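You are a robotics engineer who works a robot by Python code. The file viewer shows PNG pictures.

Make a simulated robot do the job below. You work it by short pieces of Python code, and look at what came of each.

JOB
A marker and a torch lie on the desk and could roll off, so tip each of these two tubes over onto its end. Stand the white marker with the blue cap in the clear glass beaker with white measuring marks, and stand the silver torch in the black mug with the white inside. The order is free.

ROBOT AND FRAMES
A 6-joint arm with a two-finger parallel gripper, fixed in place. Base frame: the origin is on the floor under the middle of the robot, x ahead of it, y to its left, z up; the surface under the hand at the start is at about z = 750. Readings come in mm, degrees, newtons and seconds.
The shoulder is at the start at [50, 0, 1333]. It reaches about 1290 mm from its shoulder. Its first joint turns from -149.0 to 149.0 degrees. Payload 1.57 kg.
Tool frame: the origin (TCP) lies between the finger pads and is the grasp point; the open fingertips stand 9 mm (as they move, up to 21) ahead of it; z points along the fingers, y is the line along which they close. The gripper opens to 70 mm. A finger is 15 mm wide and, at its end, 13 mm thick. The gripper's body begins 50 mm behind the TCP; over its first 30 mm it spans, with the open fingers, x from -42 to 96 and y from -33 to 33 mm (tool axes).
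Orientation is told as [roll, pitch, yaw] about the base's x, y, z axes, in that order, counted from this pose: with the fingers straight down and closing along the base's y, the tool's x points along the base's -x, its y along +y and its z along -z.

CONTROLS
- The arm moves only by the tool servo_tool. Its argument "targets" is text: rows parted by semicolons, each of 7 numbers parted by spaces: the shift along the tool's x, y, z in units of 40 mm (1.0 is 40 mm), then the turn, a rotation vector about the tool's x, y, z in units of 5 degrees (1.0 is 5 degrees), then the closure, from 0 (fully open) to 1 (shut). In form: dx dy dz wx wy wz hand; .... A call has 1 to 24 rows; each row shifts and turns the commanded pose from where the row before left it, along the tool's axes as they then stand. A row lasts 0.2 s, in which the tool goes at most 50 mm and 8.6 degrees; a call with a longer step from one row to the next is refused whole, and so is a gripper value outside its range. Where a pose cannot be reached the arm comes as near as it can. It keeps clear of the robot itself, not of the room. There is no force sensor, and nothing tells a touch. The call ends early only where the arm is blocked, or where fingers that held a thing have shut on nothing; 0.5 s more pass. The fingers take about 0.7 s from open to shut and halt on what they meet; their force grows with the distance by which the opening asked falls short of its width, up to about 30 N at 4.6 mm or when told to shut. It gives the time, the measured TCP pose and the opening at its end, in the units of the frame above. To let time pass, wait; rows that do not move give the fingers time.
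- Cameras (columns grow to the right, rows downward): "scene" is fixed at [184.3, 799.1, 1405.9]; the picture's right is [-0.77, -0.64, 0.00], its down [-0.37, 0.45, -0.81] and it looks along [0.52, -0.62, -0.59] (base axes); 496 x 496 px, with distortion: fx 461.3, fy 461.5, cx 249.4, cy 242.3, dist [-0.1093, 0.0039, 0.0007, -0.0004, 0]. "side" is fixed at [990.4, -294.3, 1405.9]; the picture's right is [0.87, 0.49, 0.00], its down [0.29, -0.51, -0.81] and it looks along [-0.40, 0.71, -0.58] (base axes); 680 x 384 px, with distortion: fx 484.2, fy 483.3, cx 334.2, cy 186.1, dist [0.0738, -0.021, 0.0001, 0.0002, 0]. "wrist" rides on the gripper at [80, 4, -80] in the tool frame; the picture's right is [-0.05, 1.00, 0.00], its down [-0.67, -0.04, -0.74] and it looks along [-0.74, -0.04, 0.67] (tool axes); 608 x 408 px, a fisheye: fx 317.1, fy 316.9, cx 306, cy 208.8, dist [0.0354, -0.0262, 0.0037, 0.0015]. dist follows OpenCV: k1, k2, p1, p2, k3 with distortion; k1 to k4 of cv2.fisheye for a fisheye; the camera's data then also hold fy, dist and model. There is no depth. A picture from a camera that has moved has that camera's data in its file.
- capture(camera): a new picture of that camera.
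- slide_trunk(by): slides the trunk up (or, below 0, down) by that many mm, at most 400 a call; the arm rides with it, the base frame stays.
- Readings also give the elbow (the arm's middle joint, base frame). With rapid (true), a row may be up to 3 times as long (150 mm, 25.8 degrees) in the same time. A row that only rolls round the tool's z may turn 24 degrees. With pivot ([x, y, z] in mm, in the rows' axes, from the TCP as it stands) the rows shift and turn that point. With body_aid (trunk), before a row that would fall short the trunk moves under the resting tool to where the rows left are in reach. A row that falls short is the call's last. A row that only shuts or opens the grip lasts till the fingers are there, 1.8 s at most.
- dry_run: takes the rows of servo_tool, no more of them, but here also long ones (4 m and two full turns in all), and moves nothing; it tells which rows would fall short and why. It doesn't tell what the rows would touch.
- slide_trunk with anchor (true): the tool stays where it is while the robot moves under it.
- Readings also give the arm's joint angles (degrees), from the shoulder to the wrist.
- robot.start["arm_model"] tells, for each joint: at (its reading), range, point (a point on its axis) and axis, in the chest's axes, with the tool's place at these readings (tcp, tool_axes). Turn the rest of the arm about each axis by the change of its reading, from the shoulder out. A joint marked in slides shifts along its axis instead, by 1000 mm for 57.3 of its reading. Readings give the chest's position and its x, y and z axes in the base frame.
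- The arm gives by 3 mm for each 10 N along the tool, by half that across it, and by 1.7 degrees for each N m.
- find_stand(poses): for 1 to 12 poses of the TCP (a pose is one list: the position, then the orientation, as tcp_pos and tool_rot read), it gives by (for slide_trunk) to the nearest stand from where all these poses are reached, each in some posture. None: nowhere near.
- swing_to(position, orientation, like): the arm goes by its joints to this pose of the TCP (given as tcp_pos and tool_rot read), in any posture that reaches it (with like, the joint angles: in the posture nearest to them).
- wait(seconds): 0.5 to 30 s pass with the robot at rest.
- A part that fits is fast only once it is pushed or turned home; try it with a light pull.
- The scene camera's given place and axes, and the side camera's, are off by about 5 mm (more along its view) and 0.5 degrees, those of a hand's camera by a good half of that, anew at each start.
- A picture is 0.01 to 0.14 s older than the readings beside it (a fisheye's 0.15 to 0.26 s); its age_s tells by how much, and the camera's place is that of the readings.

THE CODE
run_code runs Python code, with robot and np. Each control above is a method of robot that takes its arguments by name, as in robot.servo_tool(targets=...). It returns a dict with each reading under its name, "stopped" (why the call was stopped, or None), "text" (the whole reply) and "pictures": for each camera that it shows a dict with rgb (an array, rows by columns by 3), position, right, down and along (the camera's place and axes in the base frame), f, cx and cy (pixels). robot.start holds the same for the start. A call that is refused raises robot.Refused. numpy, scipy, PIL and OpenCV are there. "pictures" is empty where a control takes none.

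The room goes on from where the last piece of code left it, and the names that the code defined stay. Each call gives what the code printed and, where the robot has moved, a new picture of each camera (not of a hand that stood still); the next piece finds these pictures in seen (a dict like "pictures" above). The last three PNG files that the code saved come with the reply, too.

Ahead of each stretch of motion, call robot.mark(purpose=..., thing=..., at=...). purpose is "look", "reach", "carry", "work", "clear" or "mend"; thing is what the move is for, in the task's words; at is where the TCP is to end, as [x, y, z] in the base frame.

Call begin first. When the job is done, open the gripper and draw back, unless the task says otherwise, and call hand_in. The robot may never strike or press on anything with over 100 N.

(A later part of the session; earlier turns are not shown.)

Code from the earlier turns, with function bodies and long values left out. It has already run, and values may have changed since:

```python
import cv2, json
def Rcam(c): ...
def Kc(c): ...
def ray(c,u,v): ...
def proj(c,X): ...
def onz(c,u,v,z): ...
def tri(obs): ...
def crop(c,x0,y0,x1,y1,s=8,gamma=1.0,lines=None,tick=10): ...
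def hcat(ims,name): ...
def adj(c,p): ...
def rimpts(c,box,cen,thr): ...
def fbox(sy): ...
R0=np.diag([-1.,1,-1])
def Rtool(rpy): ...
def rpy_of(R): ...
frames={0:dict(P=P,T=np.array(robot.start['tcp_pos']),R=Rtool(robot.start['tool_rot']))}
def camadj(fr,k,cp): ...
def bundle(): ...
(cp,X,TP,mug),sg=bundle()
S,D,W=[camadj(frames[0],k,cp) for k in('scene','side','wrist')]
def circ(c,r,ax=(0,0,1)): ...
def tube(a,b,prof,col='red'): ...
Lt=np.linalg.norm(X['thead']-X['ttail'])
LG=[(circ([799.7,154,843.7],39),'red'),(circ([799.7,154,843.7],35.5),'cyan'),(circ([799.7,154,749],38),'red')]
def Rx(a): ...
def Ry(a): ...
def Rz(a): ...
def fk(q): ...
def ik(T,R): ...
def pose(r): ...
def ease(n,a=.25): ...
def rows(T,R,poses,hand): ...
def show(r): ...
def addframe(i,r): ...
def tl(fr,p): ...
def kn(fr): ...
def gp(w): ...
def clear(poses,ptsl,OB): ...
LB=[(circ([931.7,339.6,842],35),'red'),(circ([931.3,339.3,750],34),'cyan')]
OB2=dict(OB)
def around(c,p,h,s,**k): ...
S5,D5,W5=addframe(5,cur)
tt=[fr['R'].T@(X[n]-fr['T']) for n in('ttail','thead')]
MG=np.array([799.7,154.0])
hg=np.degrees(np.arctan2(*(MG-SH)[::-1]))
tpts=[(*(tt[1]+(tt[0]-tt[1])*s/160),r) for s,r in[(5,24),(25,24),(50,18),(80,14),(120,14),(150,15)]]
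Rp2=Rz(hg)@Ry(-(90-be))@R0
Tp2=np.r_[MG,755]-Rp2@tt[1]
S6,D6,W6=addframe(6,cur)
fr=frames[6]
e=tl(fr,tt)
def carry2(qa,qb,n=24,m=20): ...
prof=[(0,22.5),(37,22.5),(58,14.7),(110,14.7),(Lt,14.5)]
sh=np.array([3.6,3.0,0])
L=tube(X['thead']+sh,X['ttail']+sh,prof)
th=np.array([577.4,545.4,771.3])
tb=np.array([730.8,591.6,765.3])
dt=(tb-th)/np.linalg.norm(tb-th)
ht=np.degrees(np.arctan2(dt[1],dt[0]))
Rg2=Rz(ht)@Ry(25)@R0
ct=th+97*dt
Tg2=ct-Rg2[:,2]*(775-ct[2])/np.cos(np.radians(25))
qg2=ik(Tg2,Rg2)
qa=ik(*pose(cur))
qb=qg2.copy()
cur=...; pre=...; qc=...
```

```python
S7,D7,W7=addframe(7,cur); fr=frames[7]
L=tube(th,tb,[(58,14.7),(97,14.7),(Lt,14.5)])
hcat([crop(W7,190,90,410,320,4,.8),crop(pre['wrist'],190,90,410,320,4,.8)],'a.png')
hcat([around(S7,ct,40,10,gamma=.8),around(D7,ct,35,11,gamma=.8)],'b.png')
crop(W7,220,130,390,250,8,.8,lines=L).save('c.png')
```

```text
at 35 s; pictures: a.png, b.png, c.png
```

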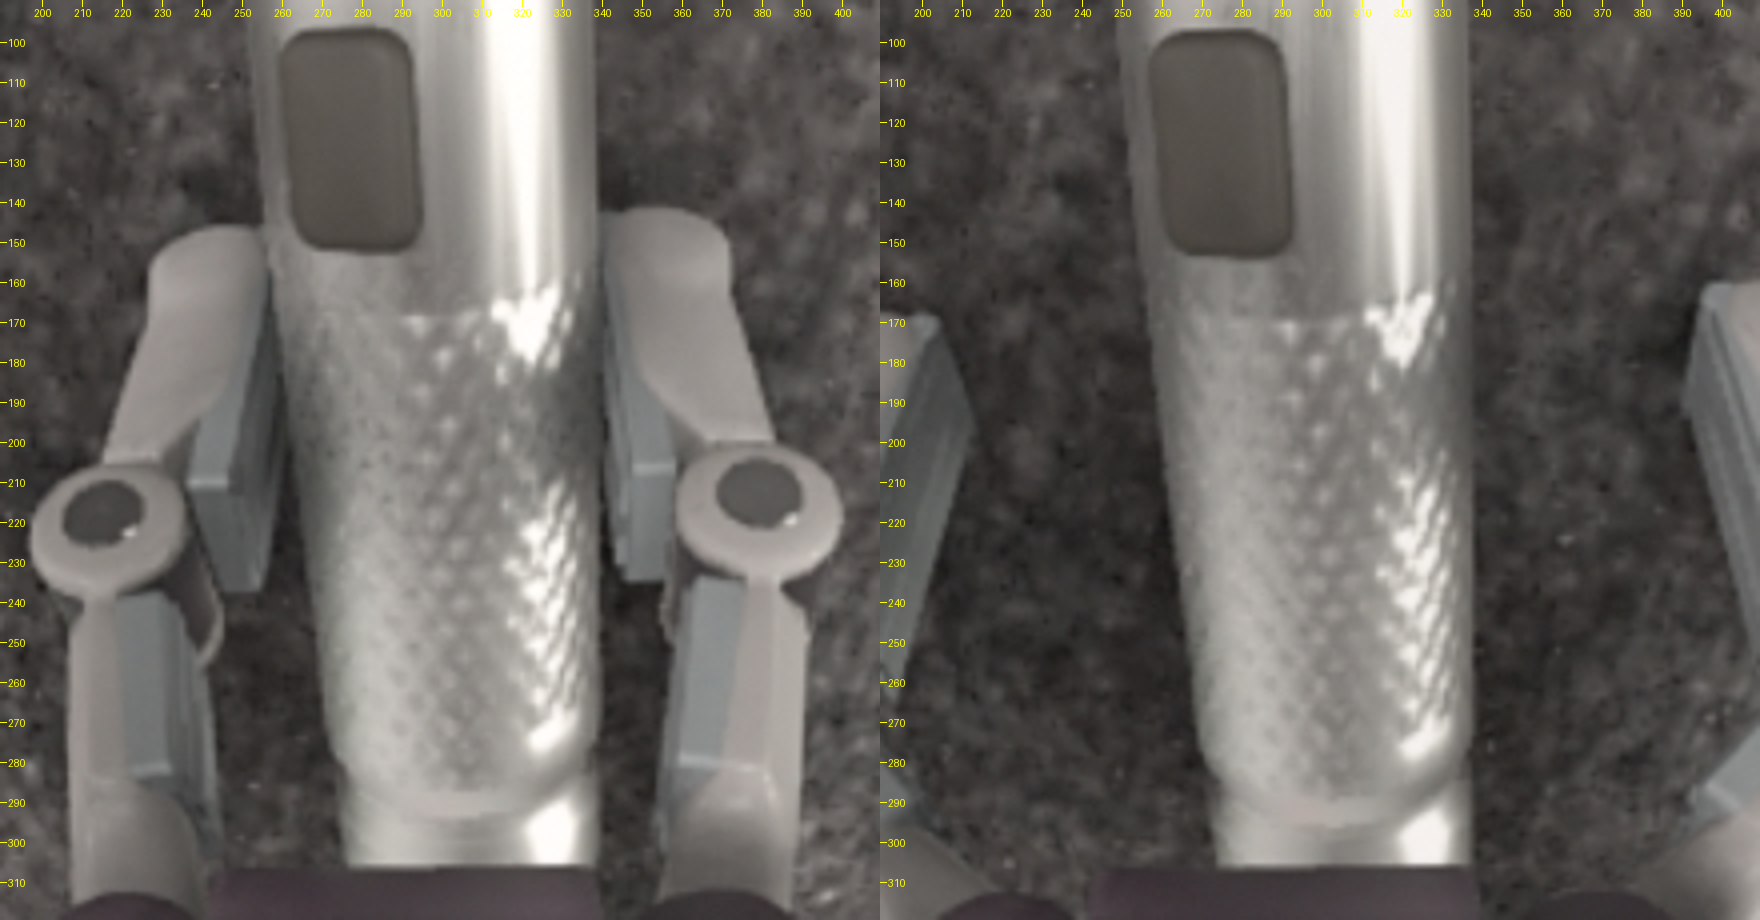

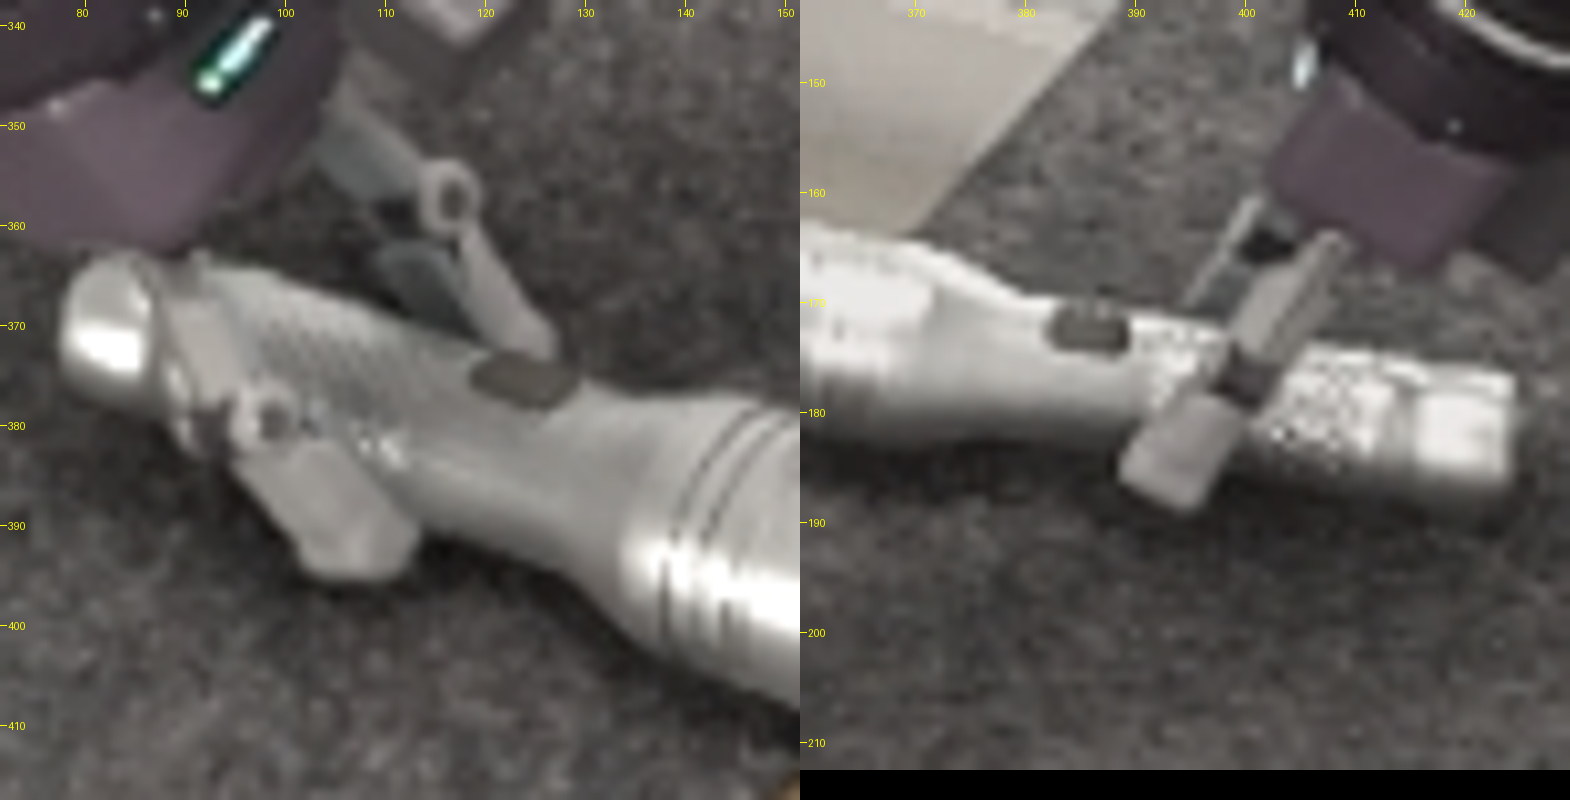

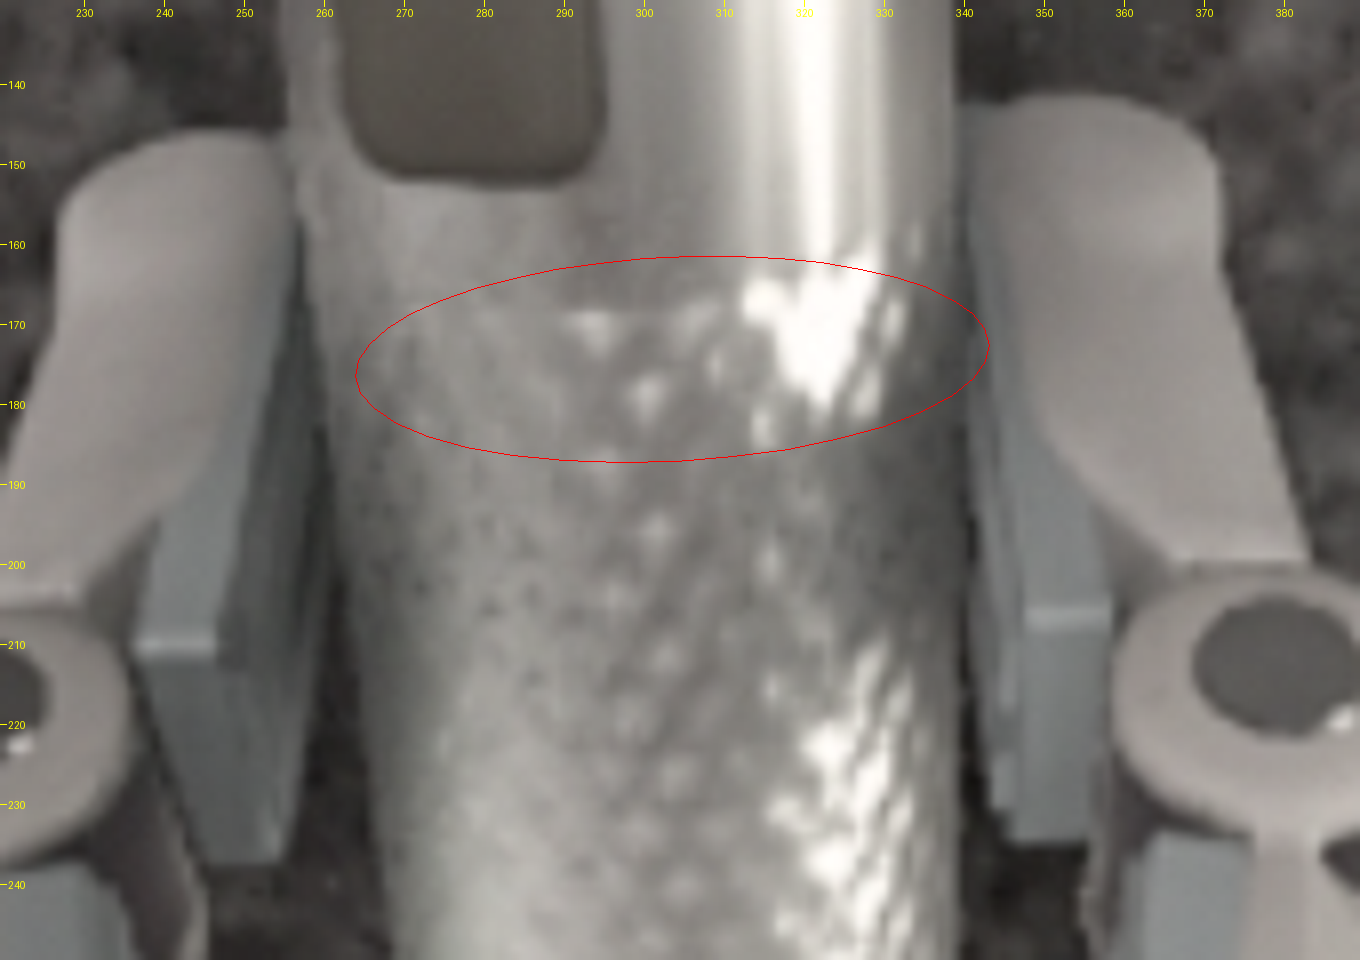

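```python
tt=[fr['R'].T@(p-fr['T']) for p in(tb,th)]; print(tt)
for p in tt: p[1]=0
ax=(tt[1]-tt[0])/160; be=np.degrees(np.arctan2(ax[2],ax[0])); Rp2=Rz(hg)@Ry(-(90-be))@R0; Tp2=np.r_[MG,757]-Rp2@tt[1]; print(be,Tp2)
robot.mark(purpose='carry',thing='silver torch',at=[round(float(v),1) for v in Tp2])
cur=robot.slide_trunk(by=20); show(cur); qc[2]+=20
w8a=robot.capture(camera='wrist')['pictures']['wrist']
```

```text
[array([-57.93,  -0.32, -15.33]), array([89.58, -0.04, 47.46])]
23.055360481268863 [791.29 152.28 858.01]
{'stopped': None, 'time': 35.5, 'tcp_pos': [674.5, 574.3, 796.3], 'tool_rot': [0.1, 25.0, 16.9], 'grip_width': 29.8, 'joint angles': [-40.5, 0.0, 12.5, 12.7, 10.7, -112.7, 25.8], 'chest position': [0.2, 0.5, 965.9]}
at 35 s; pictures: scene, wrist, side
```

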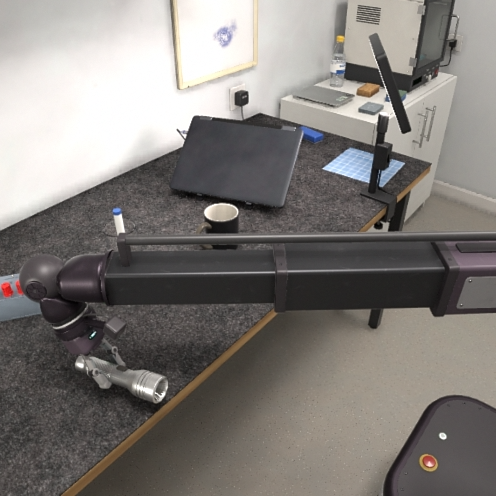

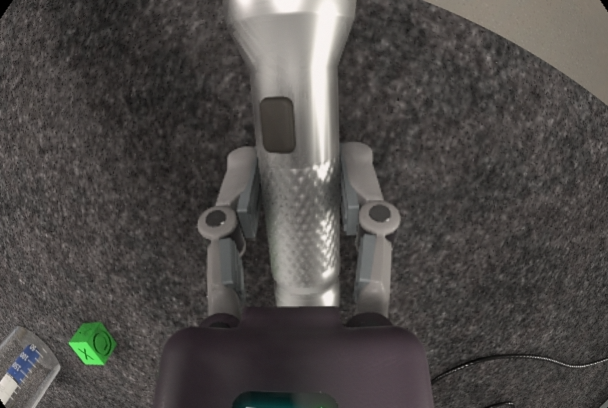

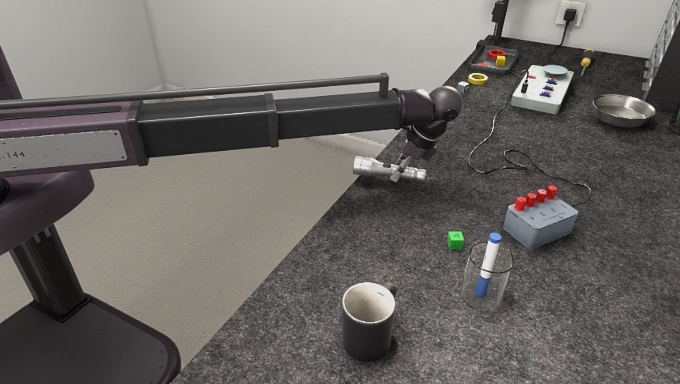

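```python
S8,D8,W8=addframe(8,cur); fr=frames[8]
e=tl(fr,tt); L=tube(e[1],e[0],prof)
hcat([crop(W7,200,0,400,330,3,1),crop(w8a,200,0,400,330,3,1),crop(W8,200,0,400,330,3,1)],'a.png')
hcat([around(S8,e.mean(0),60,7,lines=L),around(D8,e.mean(0),50,8,lines=L)],'b.png')
```

```text
at 35 s; pictures: a.png, b.png
```

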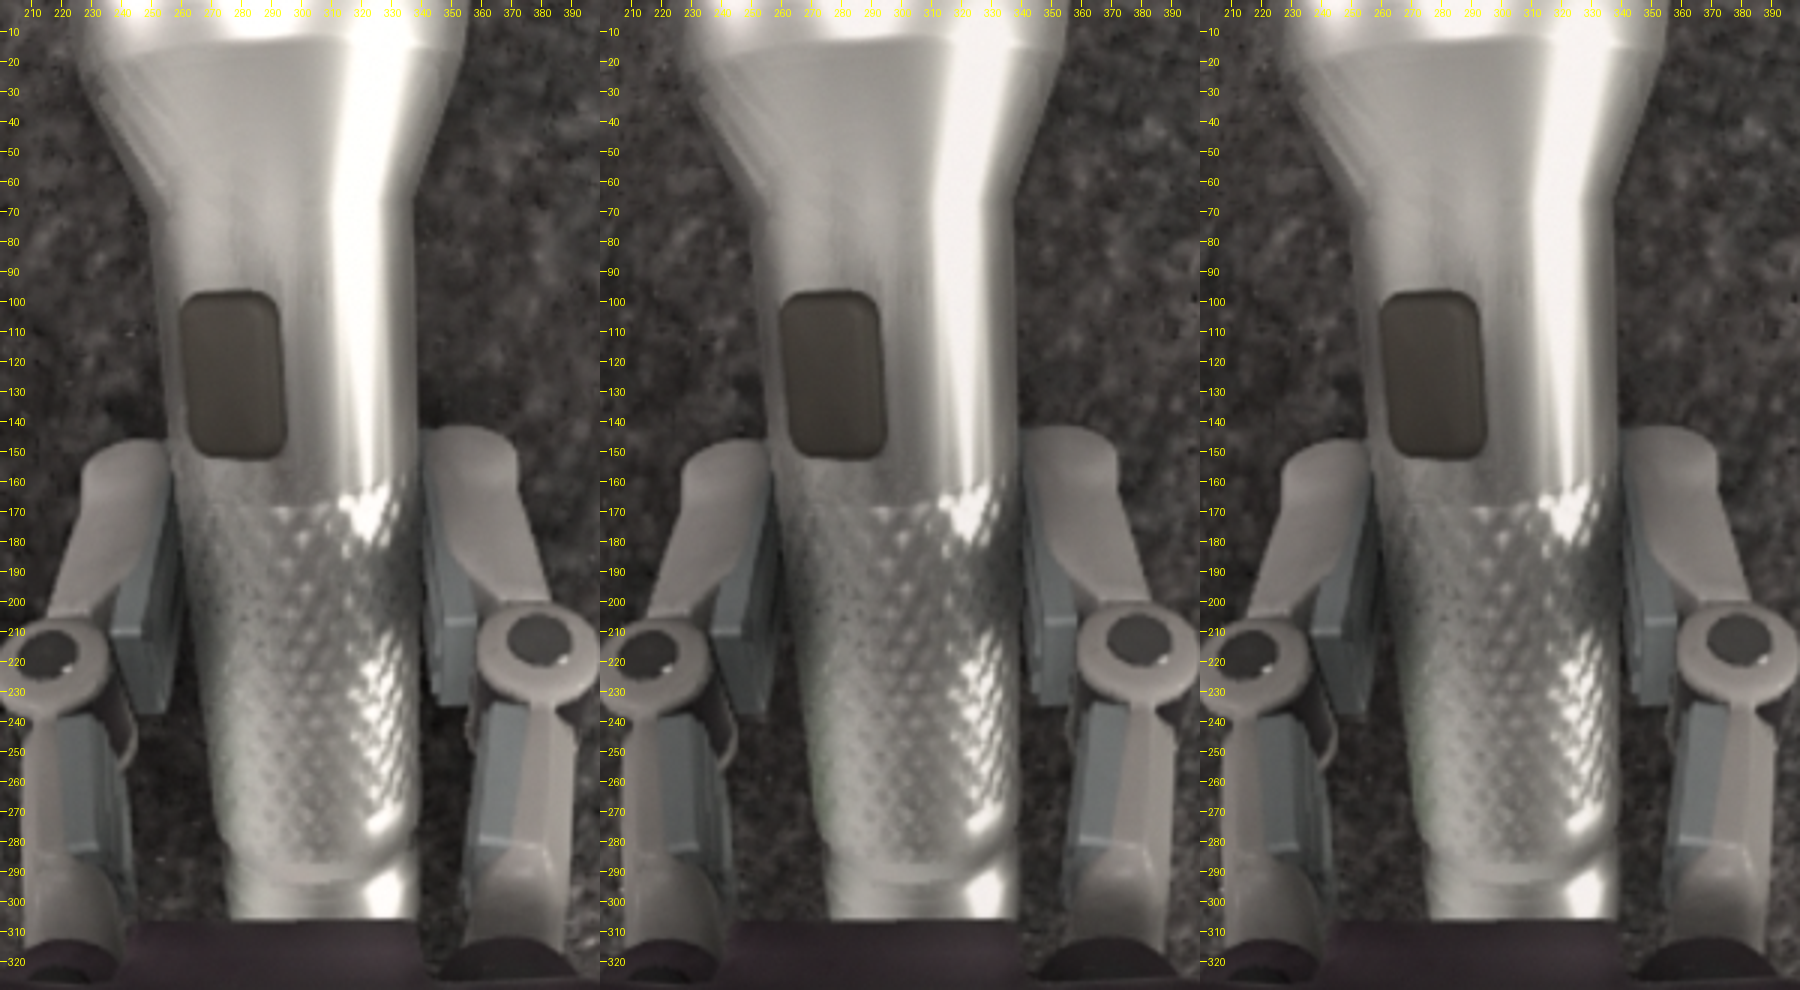

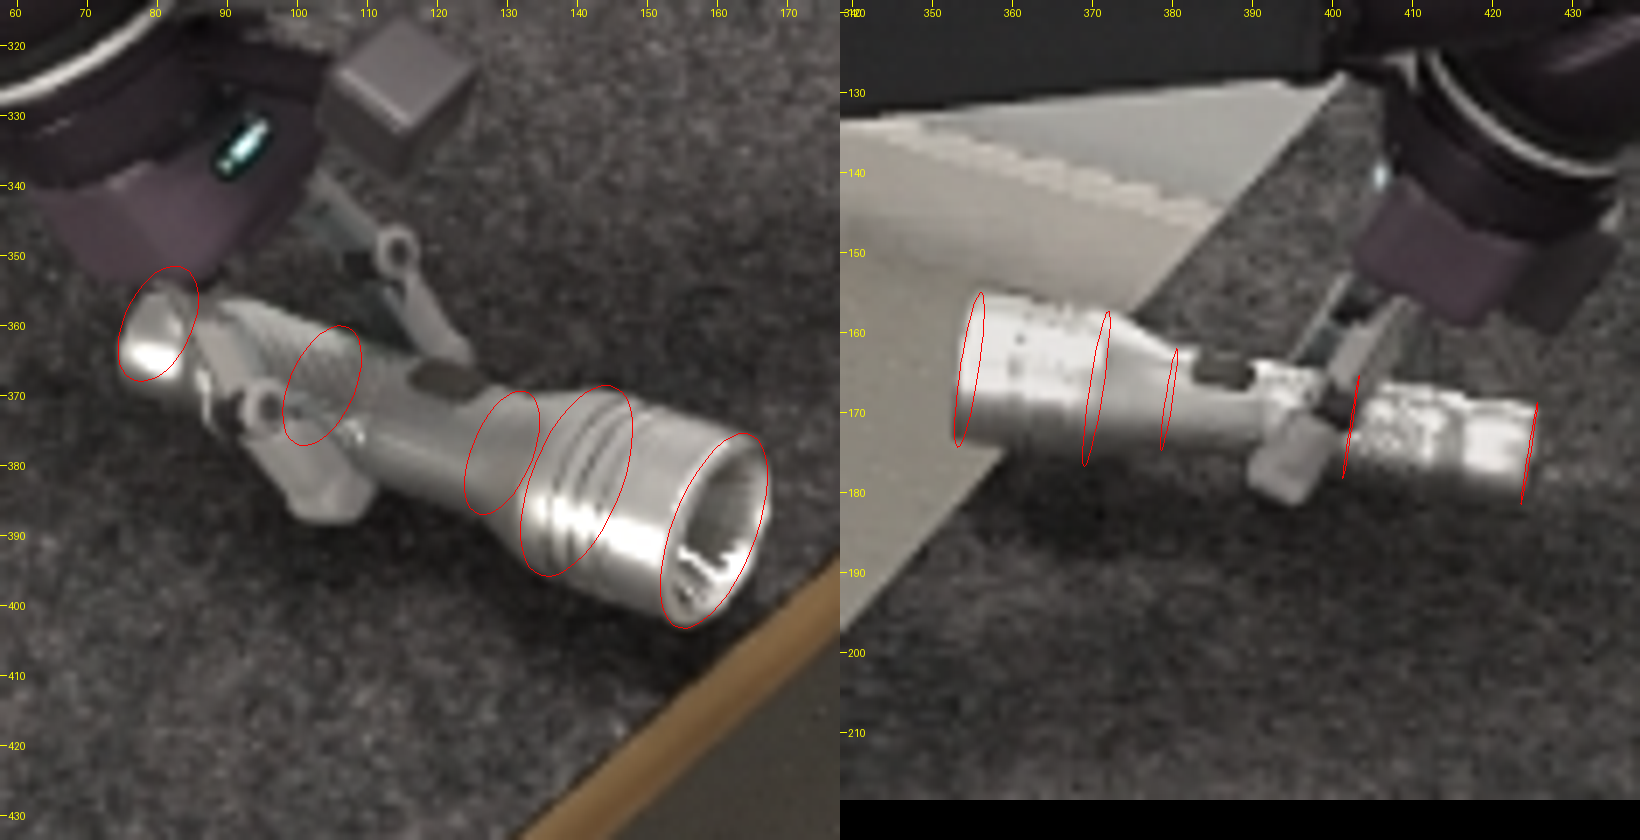

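```python
tpts=[(*(tt[1]+(tt[0]-tt[1])*s/160),r) for s,r in[(5,24),(25,24),(50,18),(80,15),(120,15),(150,16)]]
qa=qc.copy();qa[2]+=120;qb=ik(Tp2,Rp2);qb[2]=qa[2]
ps=carry2(qa,qb,22,19); cl=clear(ps,gp(30)+tpts,OB2); print(cl,qb)
if min(v[0] for v in cl.values())>25:
    cur=robot.slide_trunk(by=120); show(cur); qc=qa.copy()
    w=robot.capture(camera='wrist')['pictures']['wrist']
    g=lambda c:cv2.cvtColor(c['rgb'],cv2.COLOR_RGB2GRAY)
    m=cv2.matchTemplate(g(w)[70:180,235:325],g(W8)[90:160,258:302],cv2.TM_CCOEFF_NORMED); _,sc_,_,loc=cv2.minMaxLoc(m); print('switch shift',loc[0]-23,loc[1]-20,sc_)
    txt=rows(*fk(qa),ps,1); dr=robot.dry_run(targets=txt)['text']; print(dr)
    if not cur['stopped'] and cur['grip_width']>28 and abs(loc[1]-20)<=2 and sc_>.9 and 'every row' in dr:
        cur=robot.servo_tool(targets=txt); show(cur); qc=qb.copy(); print(fk(qb)[0],rpy_of(Rp2))
```

```text
{'mug': (39, 16, 19), 'handle': (35, 15, 19), 'beaker': (113, 13, 20), 'cube': (121, 9, 20), 'box': (141, 6, 24), 'laptop': (99, 21, 19), 'marker': (75, 11, 8), 'desk': (67, 8)} [  11.54  586.15 1083.57   -0.    -23.06    0.  ]
{'stopped': None, 'time': 37.3, 'tcp_pos': [674.1, 574.9, 915.2], 'tool_rot': [0.1, 25.0, 16.9], 'grip_width': 29.8, 'joint angles': [-40.5, 0.0, 12.5, 12.7, 10.7, -112.7, 25.8], 'chest position': [-0.6, -0.8, 1085.2]}
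switch shift 0 0 0.9896840453147888
rows 22 max step [30.4  6.4]
every row is in reach
{'stopped': None, 'time': 41.9, 'tcp_pos': [792.5, 153.4, 1010.8], 'tool_rot': [0.0, -66.5, 11.6], 'grip_width': 29.8, 'joint angles': [-11.7, 0.0, 3.0, 3.2, 0.0, -23.4, 0.0], 'chest position': [0.5, 0.4, 1084.3]}
[ 791.29  152.28 1010.73] [  0.   -66.94  11.54]
at 42 s; pictures: scene, wrist, side
```

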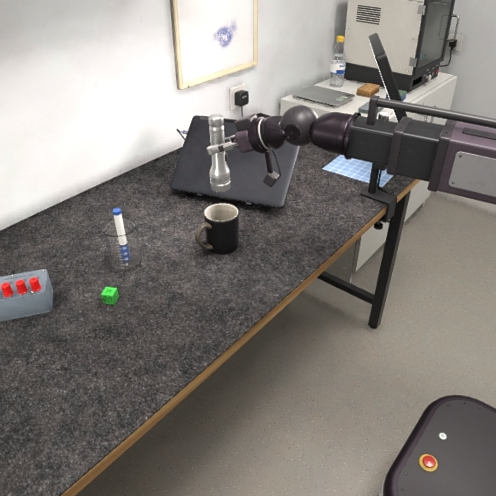

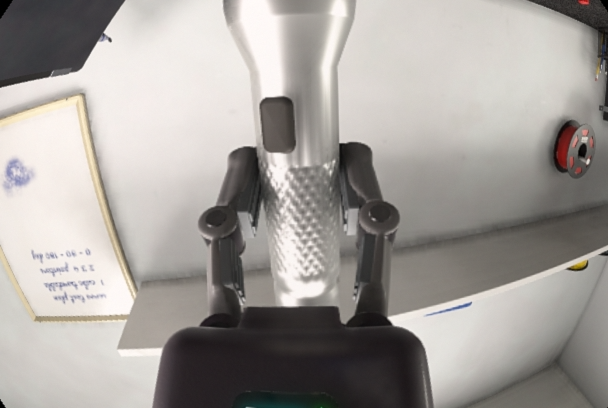

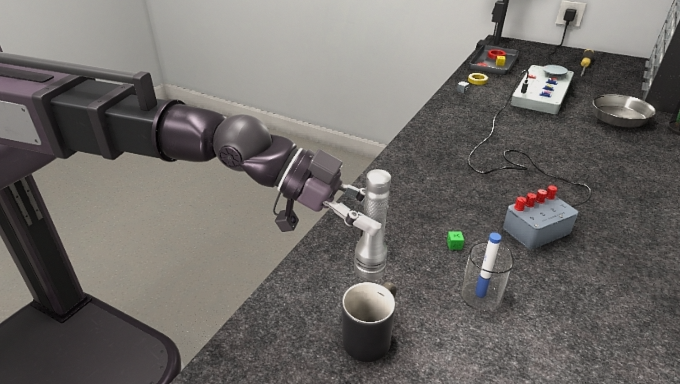

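```python
S9,D9,W9=addframe(9,cur); fr=frames[9]
e=tl(fr,tt); print(e); L=tube(e[1],e[0],[(0,22.5),(37,22.5),(Lt,14.5)])+[(circ([799.7,154,843.7],39),'cyan')]
ft=[(tl(fr,[[x,sy*28,z] for x,z in[(-7.5,-12),(-7.5,20),(7.5,20),(7.5,-12)]]),'lime') for sy in(1,-1)]
hcat([crop(S9,195,108,250,228,8,.8,lines=L+ft[:1]),crop(S9,195,108,250,228,8,.8),crop(D9,340,162,400,328,6,.8,lines=L+ft[1:]),crop(D9,340,162,400,328,6,.8)],'a.png')
print(tl(fr,[[7.5,15,20.2],[7.5,15,-12],[9,25,-17]]))
```

```text
[[ 801.36  155.22 1070.04]
 [ 800.14  154.97  909.73]]
[[ 804.7   171.22  995.87]
 [ 775.77  165.28 1008.71]
 [ 768.69  174.03 1009.33]]
at 42 s; pictures: a.png
```

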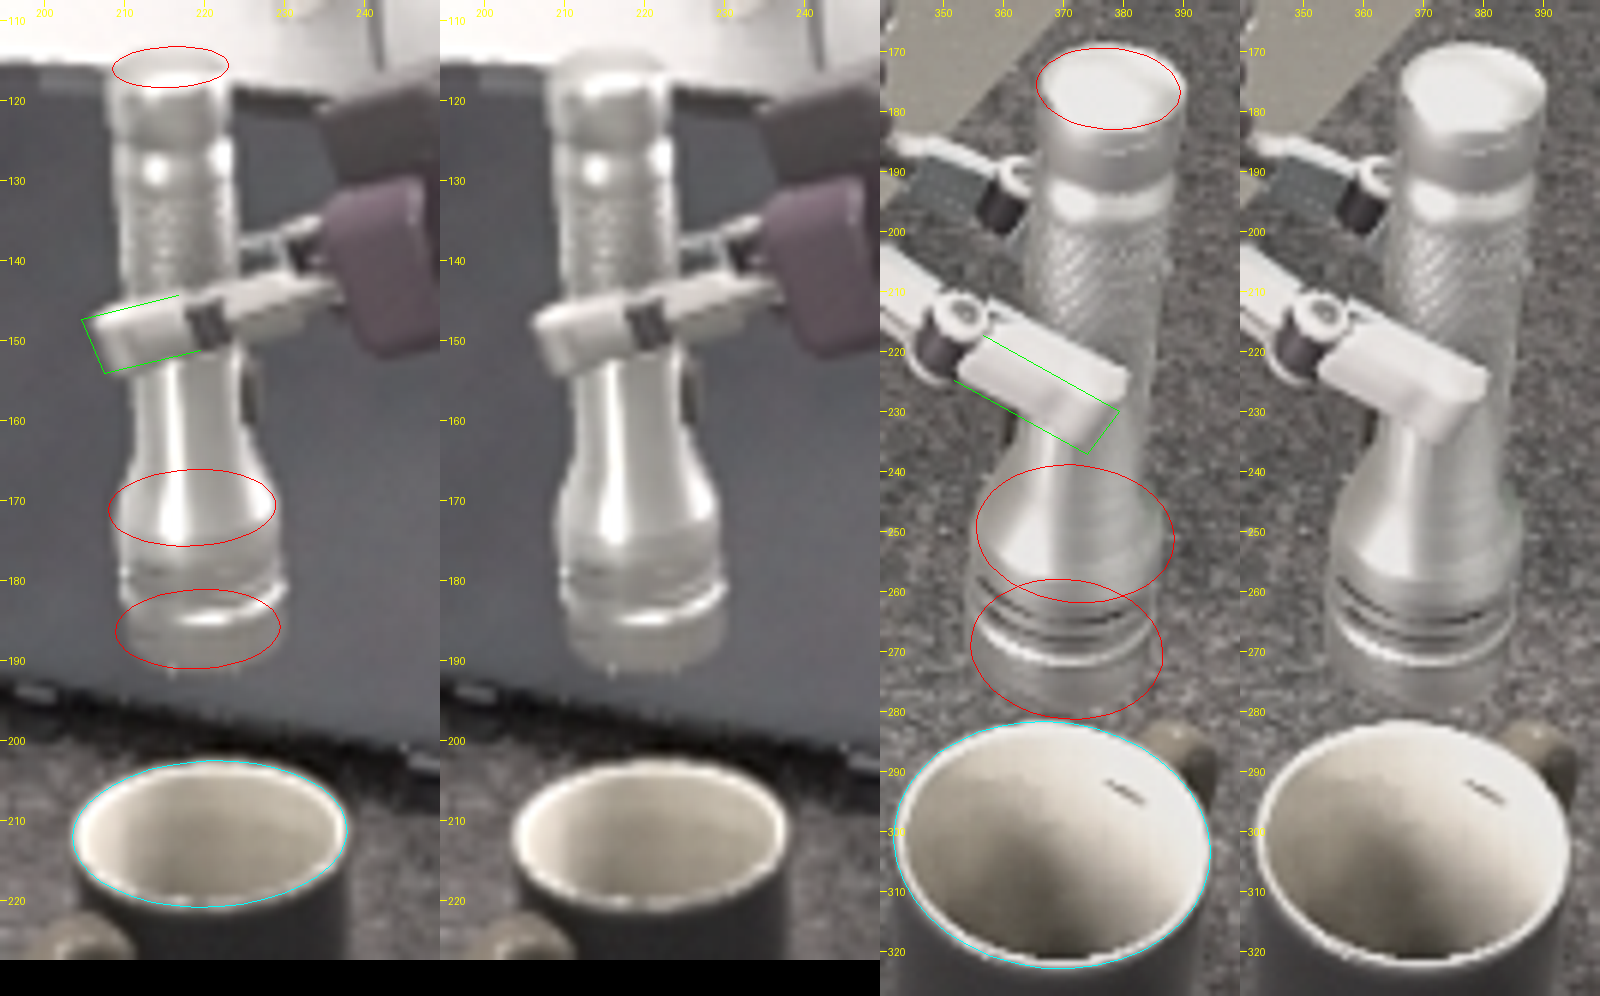

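```python
cur=robot.slide_trunk(by=-156); show(cur); qc[2]-=156
```

```text
{'stopped': None, 'time': 44.1, 'tcp_pos': [790.8, 152.7, 859.1], 'tool_rot': [0.1, -67.5, 11.4], 'grip_width': 29.8, 'joint angles': [-11.6, 0.0, 2.9, 3.1, 0.1, -22.6, 0.0], 'chest position': [-1.4, -0.5, 929.2]}
at 44 s; pictures: scene, wrist, side
```

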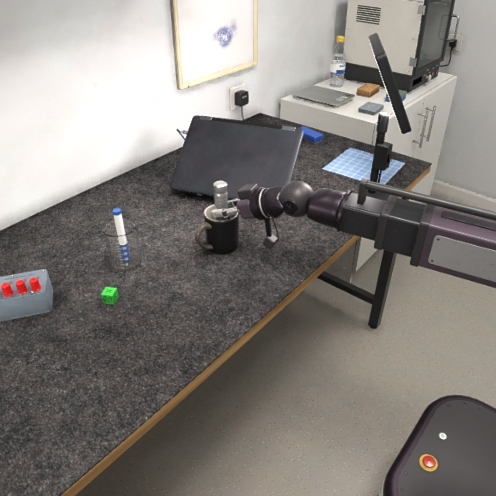

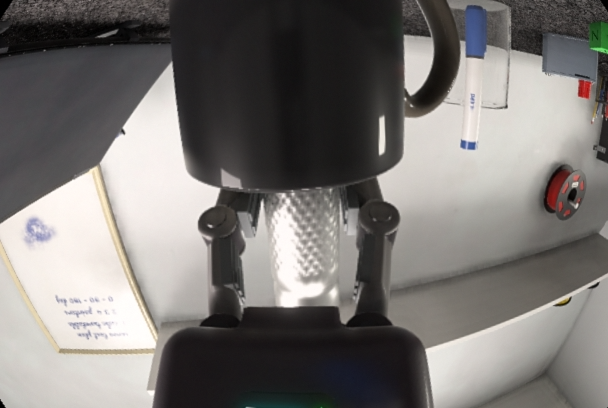

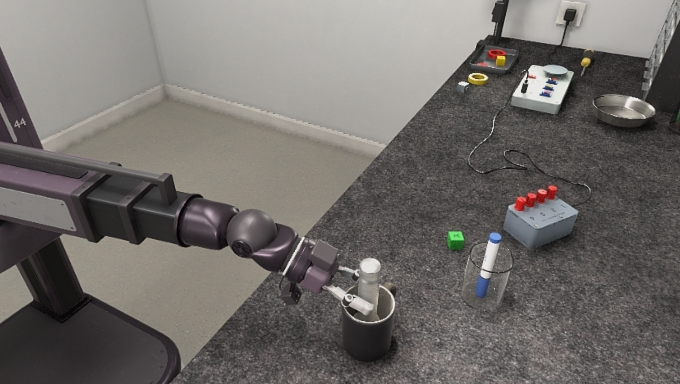

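```python
SA,DA,WA=addframe(10,cur); fr=frames[10]
e=tl(fr,tt); print(e); L=tube(e[1],e[0],[(Lt,14.5)])+[(circ([799.7,154,843.7],39),'cyan')]
hcat([crop(SA,190,170,275,260,9,.8,lines=L),crop(DA,310,245,405,365,7,.8,lines=L)],'a.png')
print(tl(fr,[[7.5,15,20.2],[7.5,15,-12],[9,25,-17]]))
for c in (W9,WA): print(np.degrees(np.arcsin(c['along'][2])),c['position'])
```

```text
[[798.66 154.26 918.49]
 [800.16 154.67 758.18]]
[[803.29 170.56 844.45]
 [774.13 164.62 856.77]
 [767.05 173.38 857.31]]
24.528422354915712 [687.48 137.14 967.97]
25.477925773870222 [686.87 136.93 814.07]
at 44 s; pictures: a.png
```

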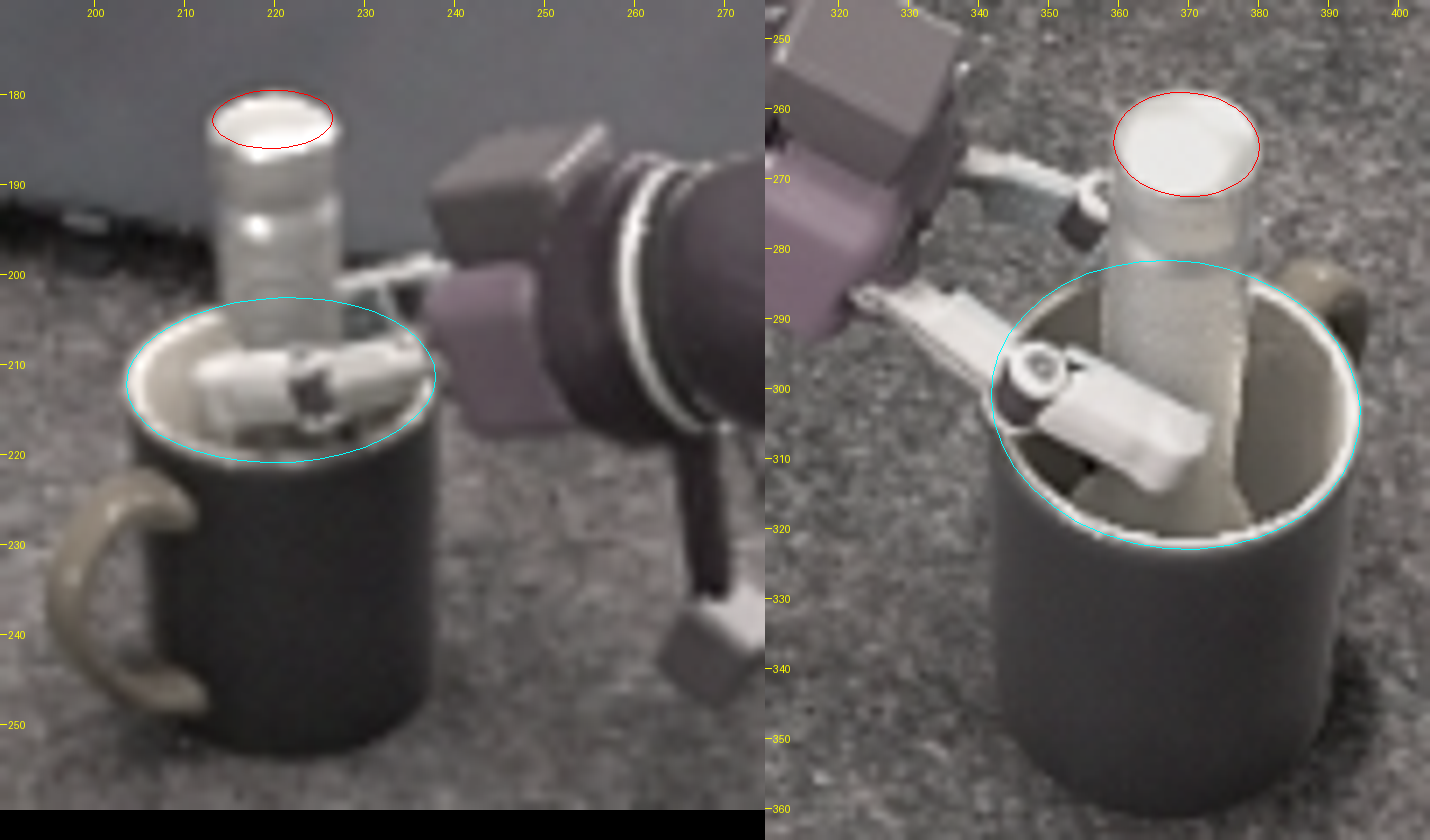

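```python
qa=qc.copy();qa[2]+=100;qb=qa.copy();qb[1]-=80
robot.mark(purpose='clear',thing='silver torch',at=[round(float(v),1) for v in fk(qb)[0]])
cur=robot.servo_tool(targets='0 0 0 0 0 0 0.56; 0 0 0 0 0 0 0.42'); show(cur)
if cur['grip_width']>36:
    cur=robot.slide_trunk(by=100); show(cur)
    if not cur['stopped']:
        cur=robot.servo_tool(targets=rows(*fk(qa),[fk(qa+(qb-qa)*s) for s in ease(5,.4)],0)); show(cur); qc=qb.copy()
```

```text
{'stopped': None, 'time': 44.9, 'tcp_pos': [793.4, 153.0, 855.7], 'tool_rot': [-0.3, -66.7, 11.8], 'grip_width': 40.2, 'joint angles': [-11.6, 0.0, 3.0, 3.2, 0.0, -23.3, 0.0], 'chest position': [-0.1, 0.0, 929.0]}
{'stopped': None, 'time': 46.6, 'tcp_pos': [793.2, 153.0, 954.4], 'tool_rot': [-0.2, -67.0, 11.8], 'grip_width': 40.2, 'joint angles': [-11.7, 0.0, 3.0, 3.2, -0.1, -23.0, 0.0], 'chest position': [0.9, 0.6, 1027.4]}
rows 5 max step [22.1  0. ]
{'stopped': None, 'time': 47.9, 'tcp_pos': [715.6, 136.8, 955.4], 'tool_rot': [-0.2, -67.0, 11.9], 'grip_width': 69.8, 'joint angles': [-11.6, 0.0, 0.7, 0.9, 0.1, -23.0, -0.2], 'chest position': [0.7, 0.5, 1027.4]}
at 48 s; pictures: scene, wrist, side
```

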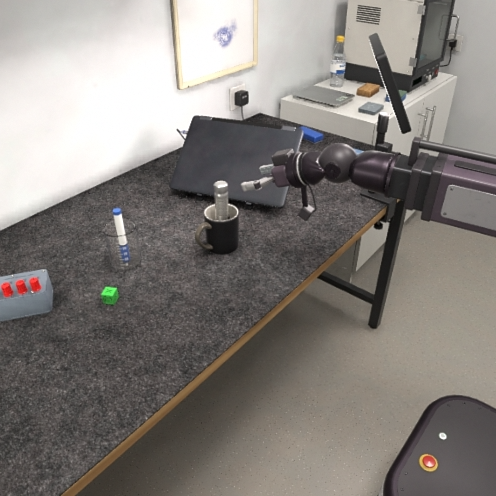

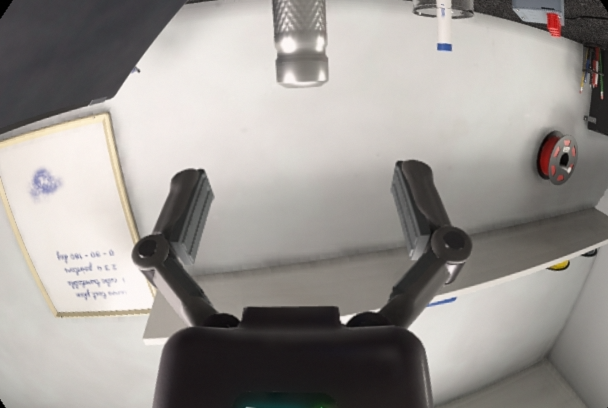

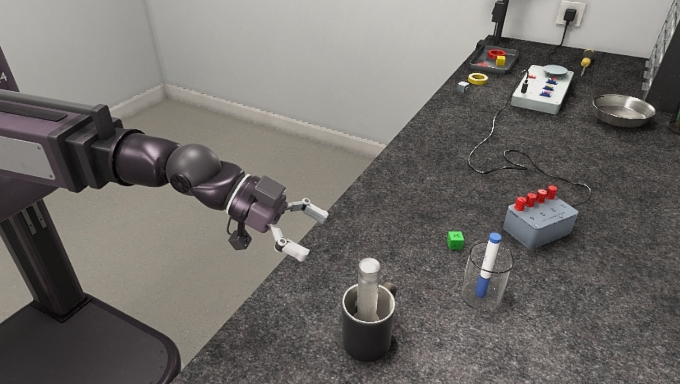

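```python
SB,DB,WB=addframe(11,cur)
hcat([crop(S,0,100,320,330,3,.8,lines=LB+LG,tick=40),crop(SB,0,100,320,330,3,.8,lines=LB+LG,tick=40)],'a.png')
hcat([crop(D,325,170,600,375,3,.8,lines=LB+LG,tick=40),crop(DB,325,170,600,375,3,.8,lines=LB+LG,tick=40)],'b.png')
```

```text
at 48 s; pictures: a.png, b.png
```

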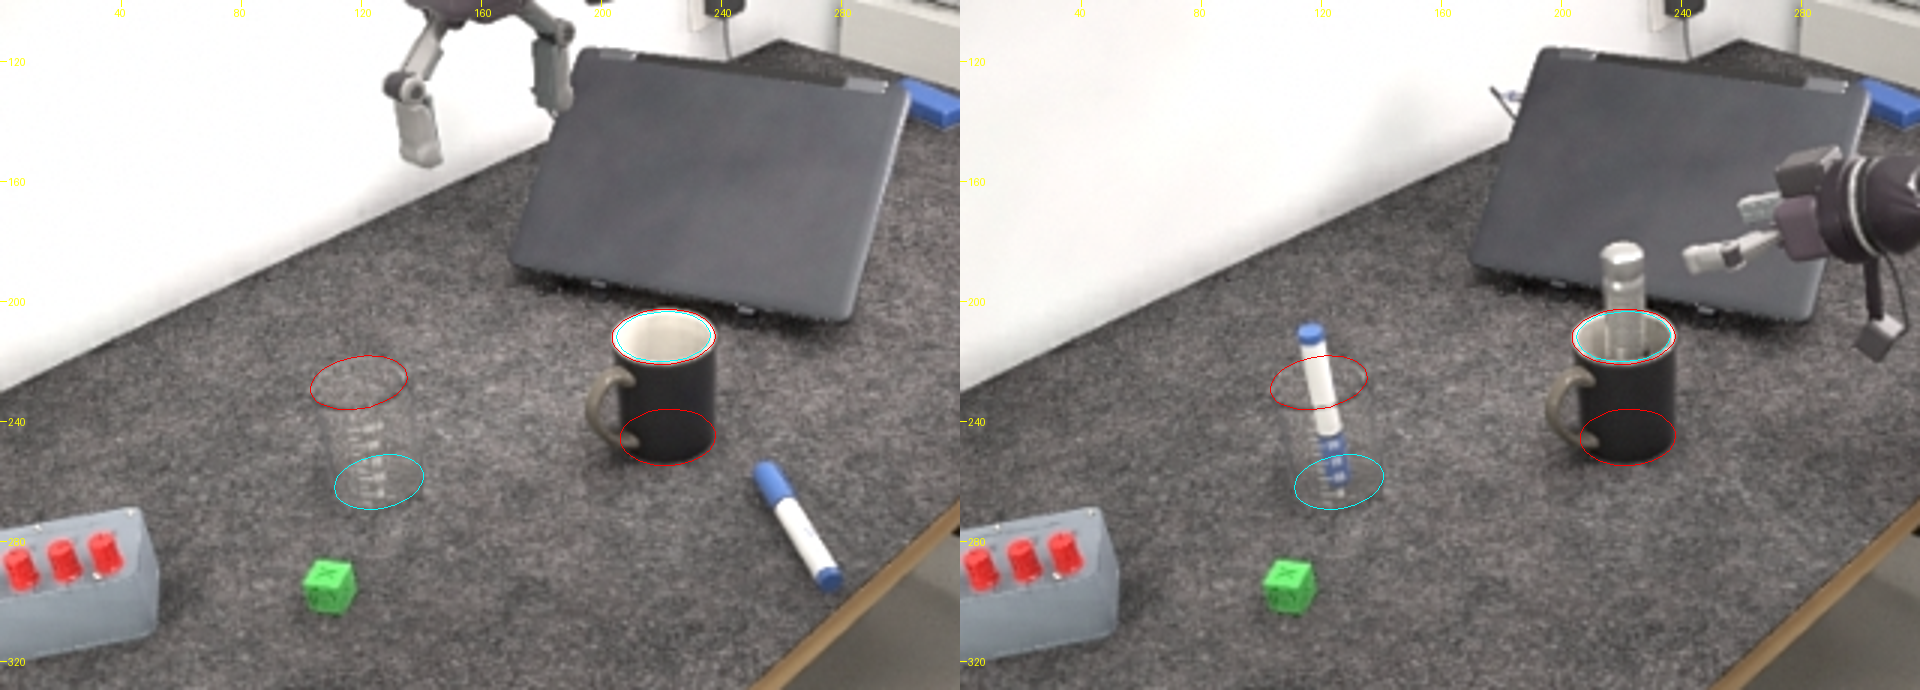

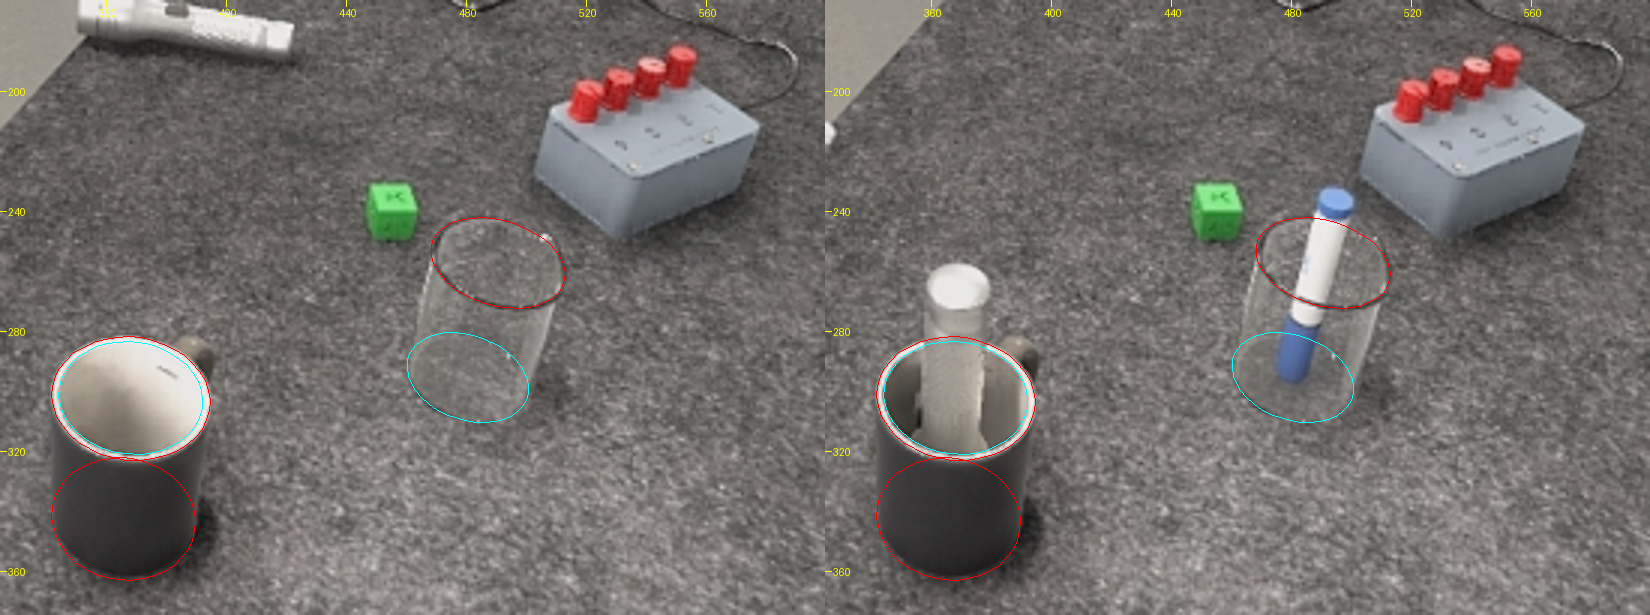

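Request:
hand_in()

```text
Handed in.
```

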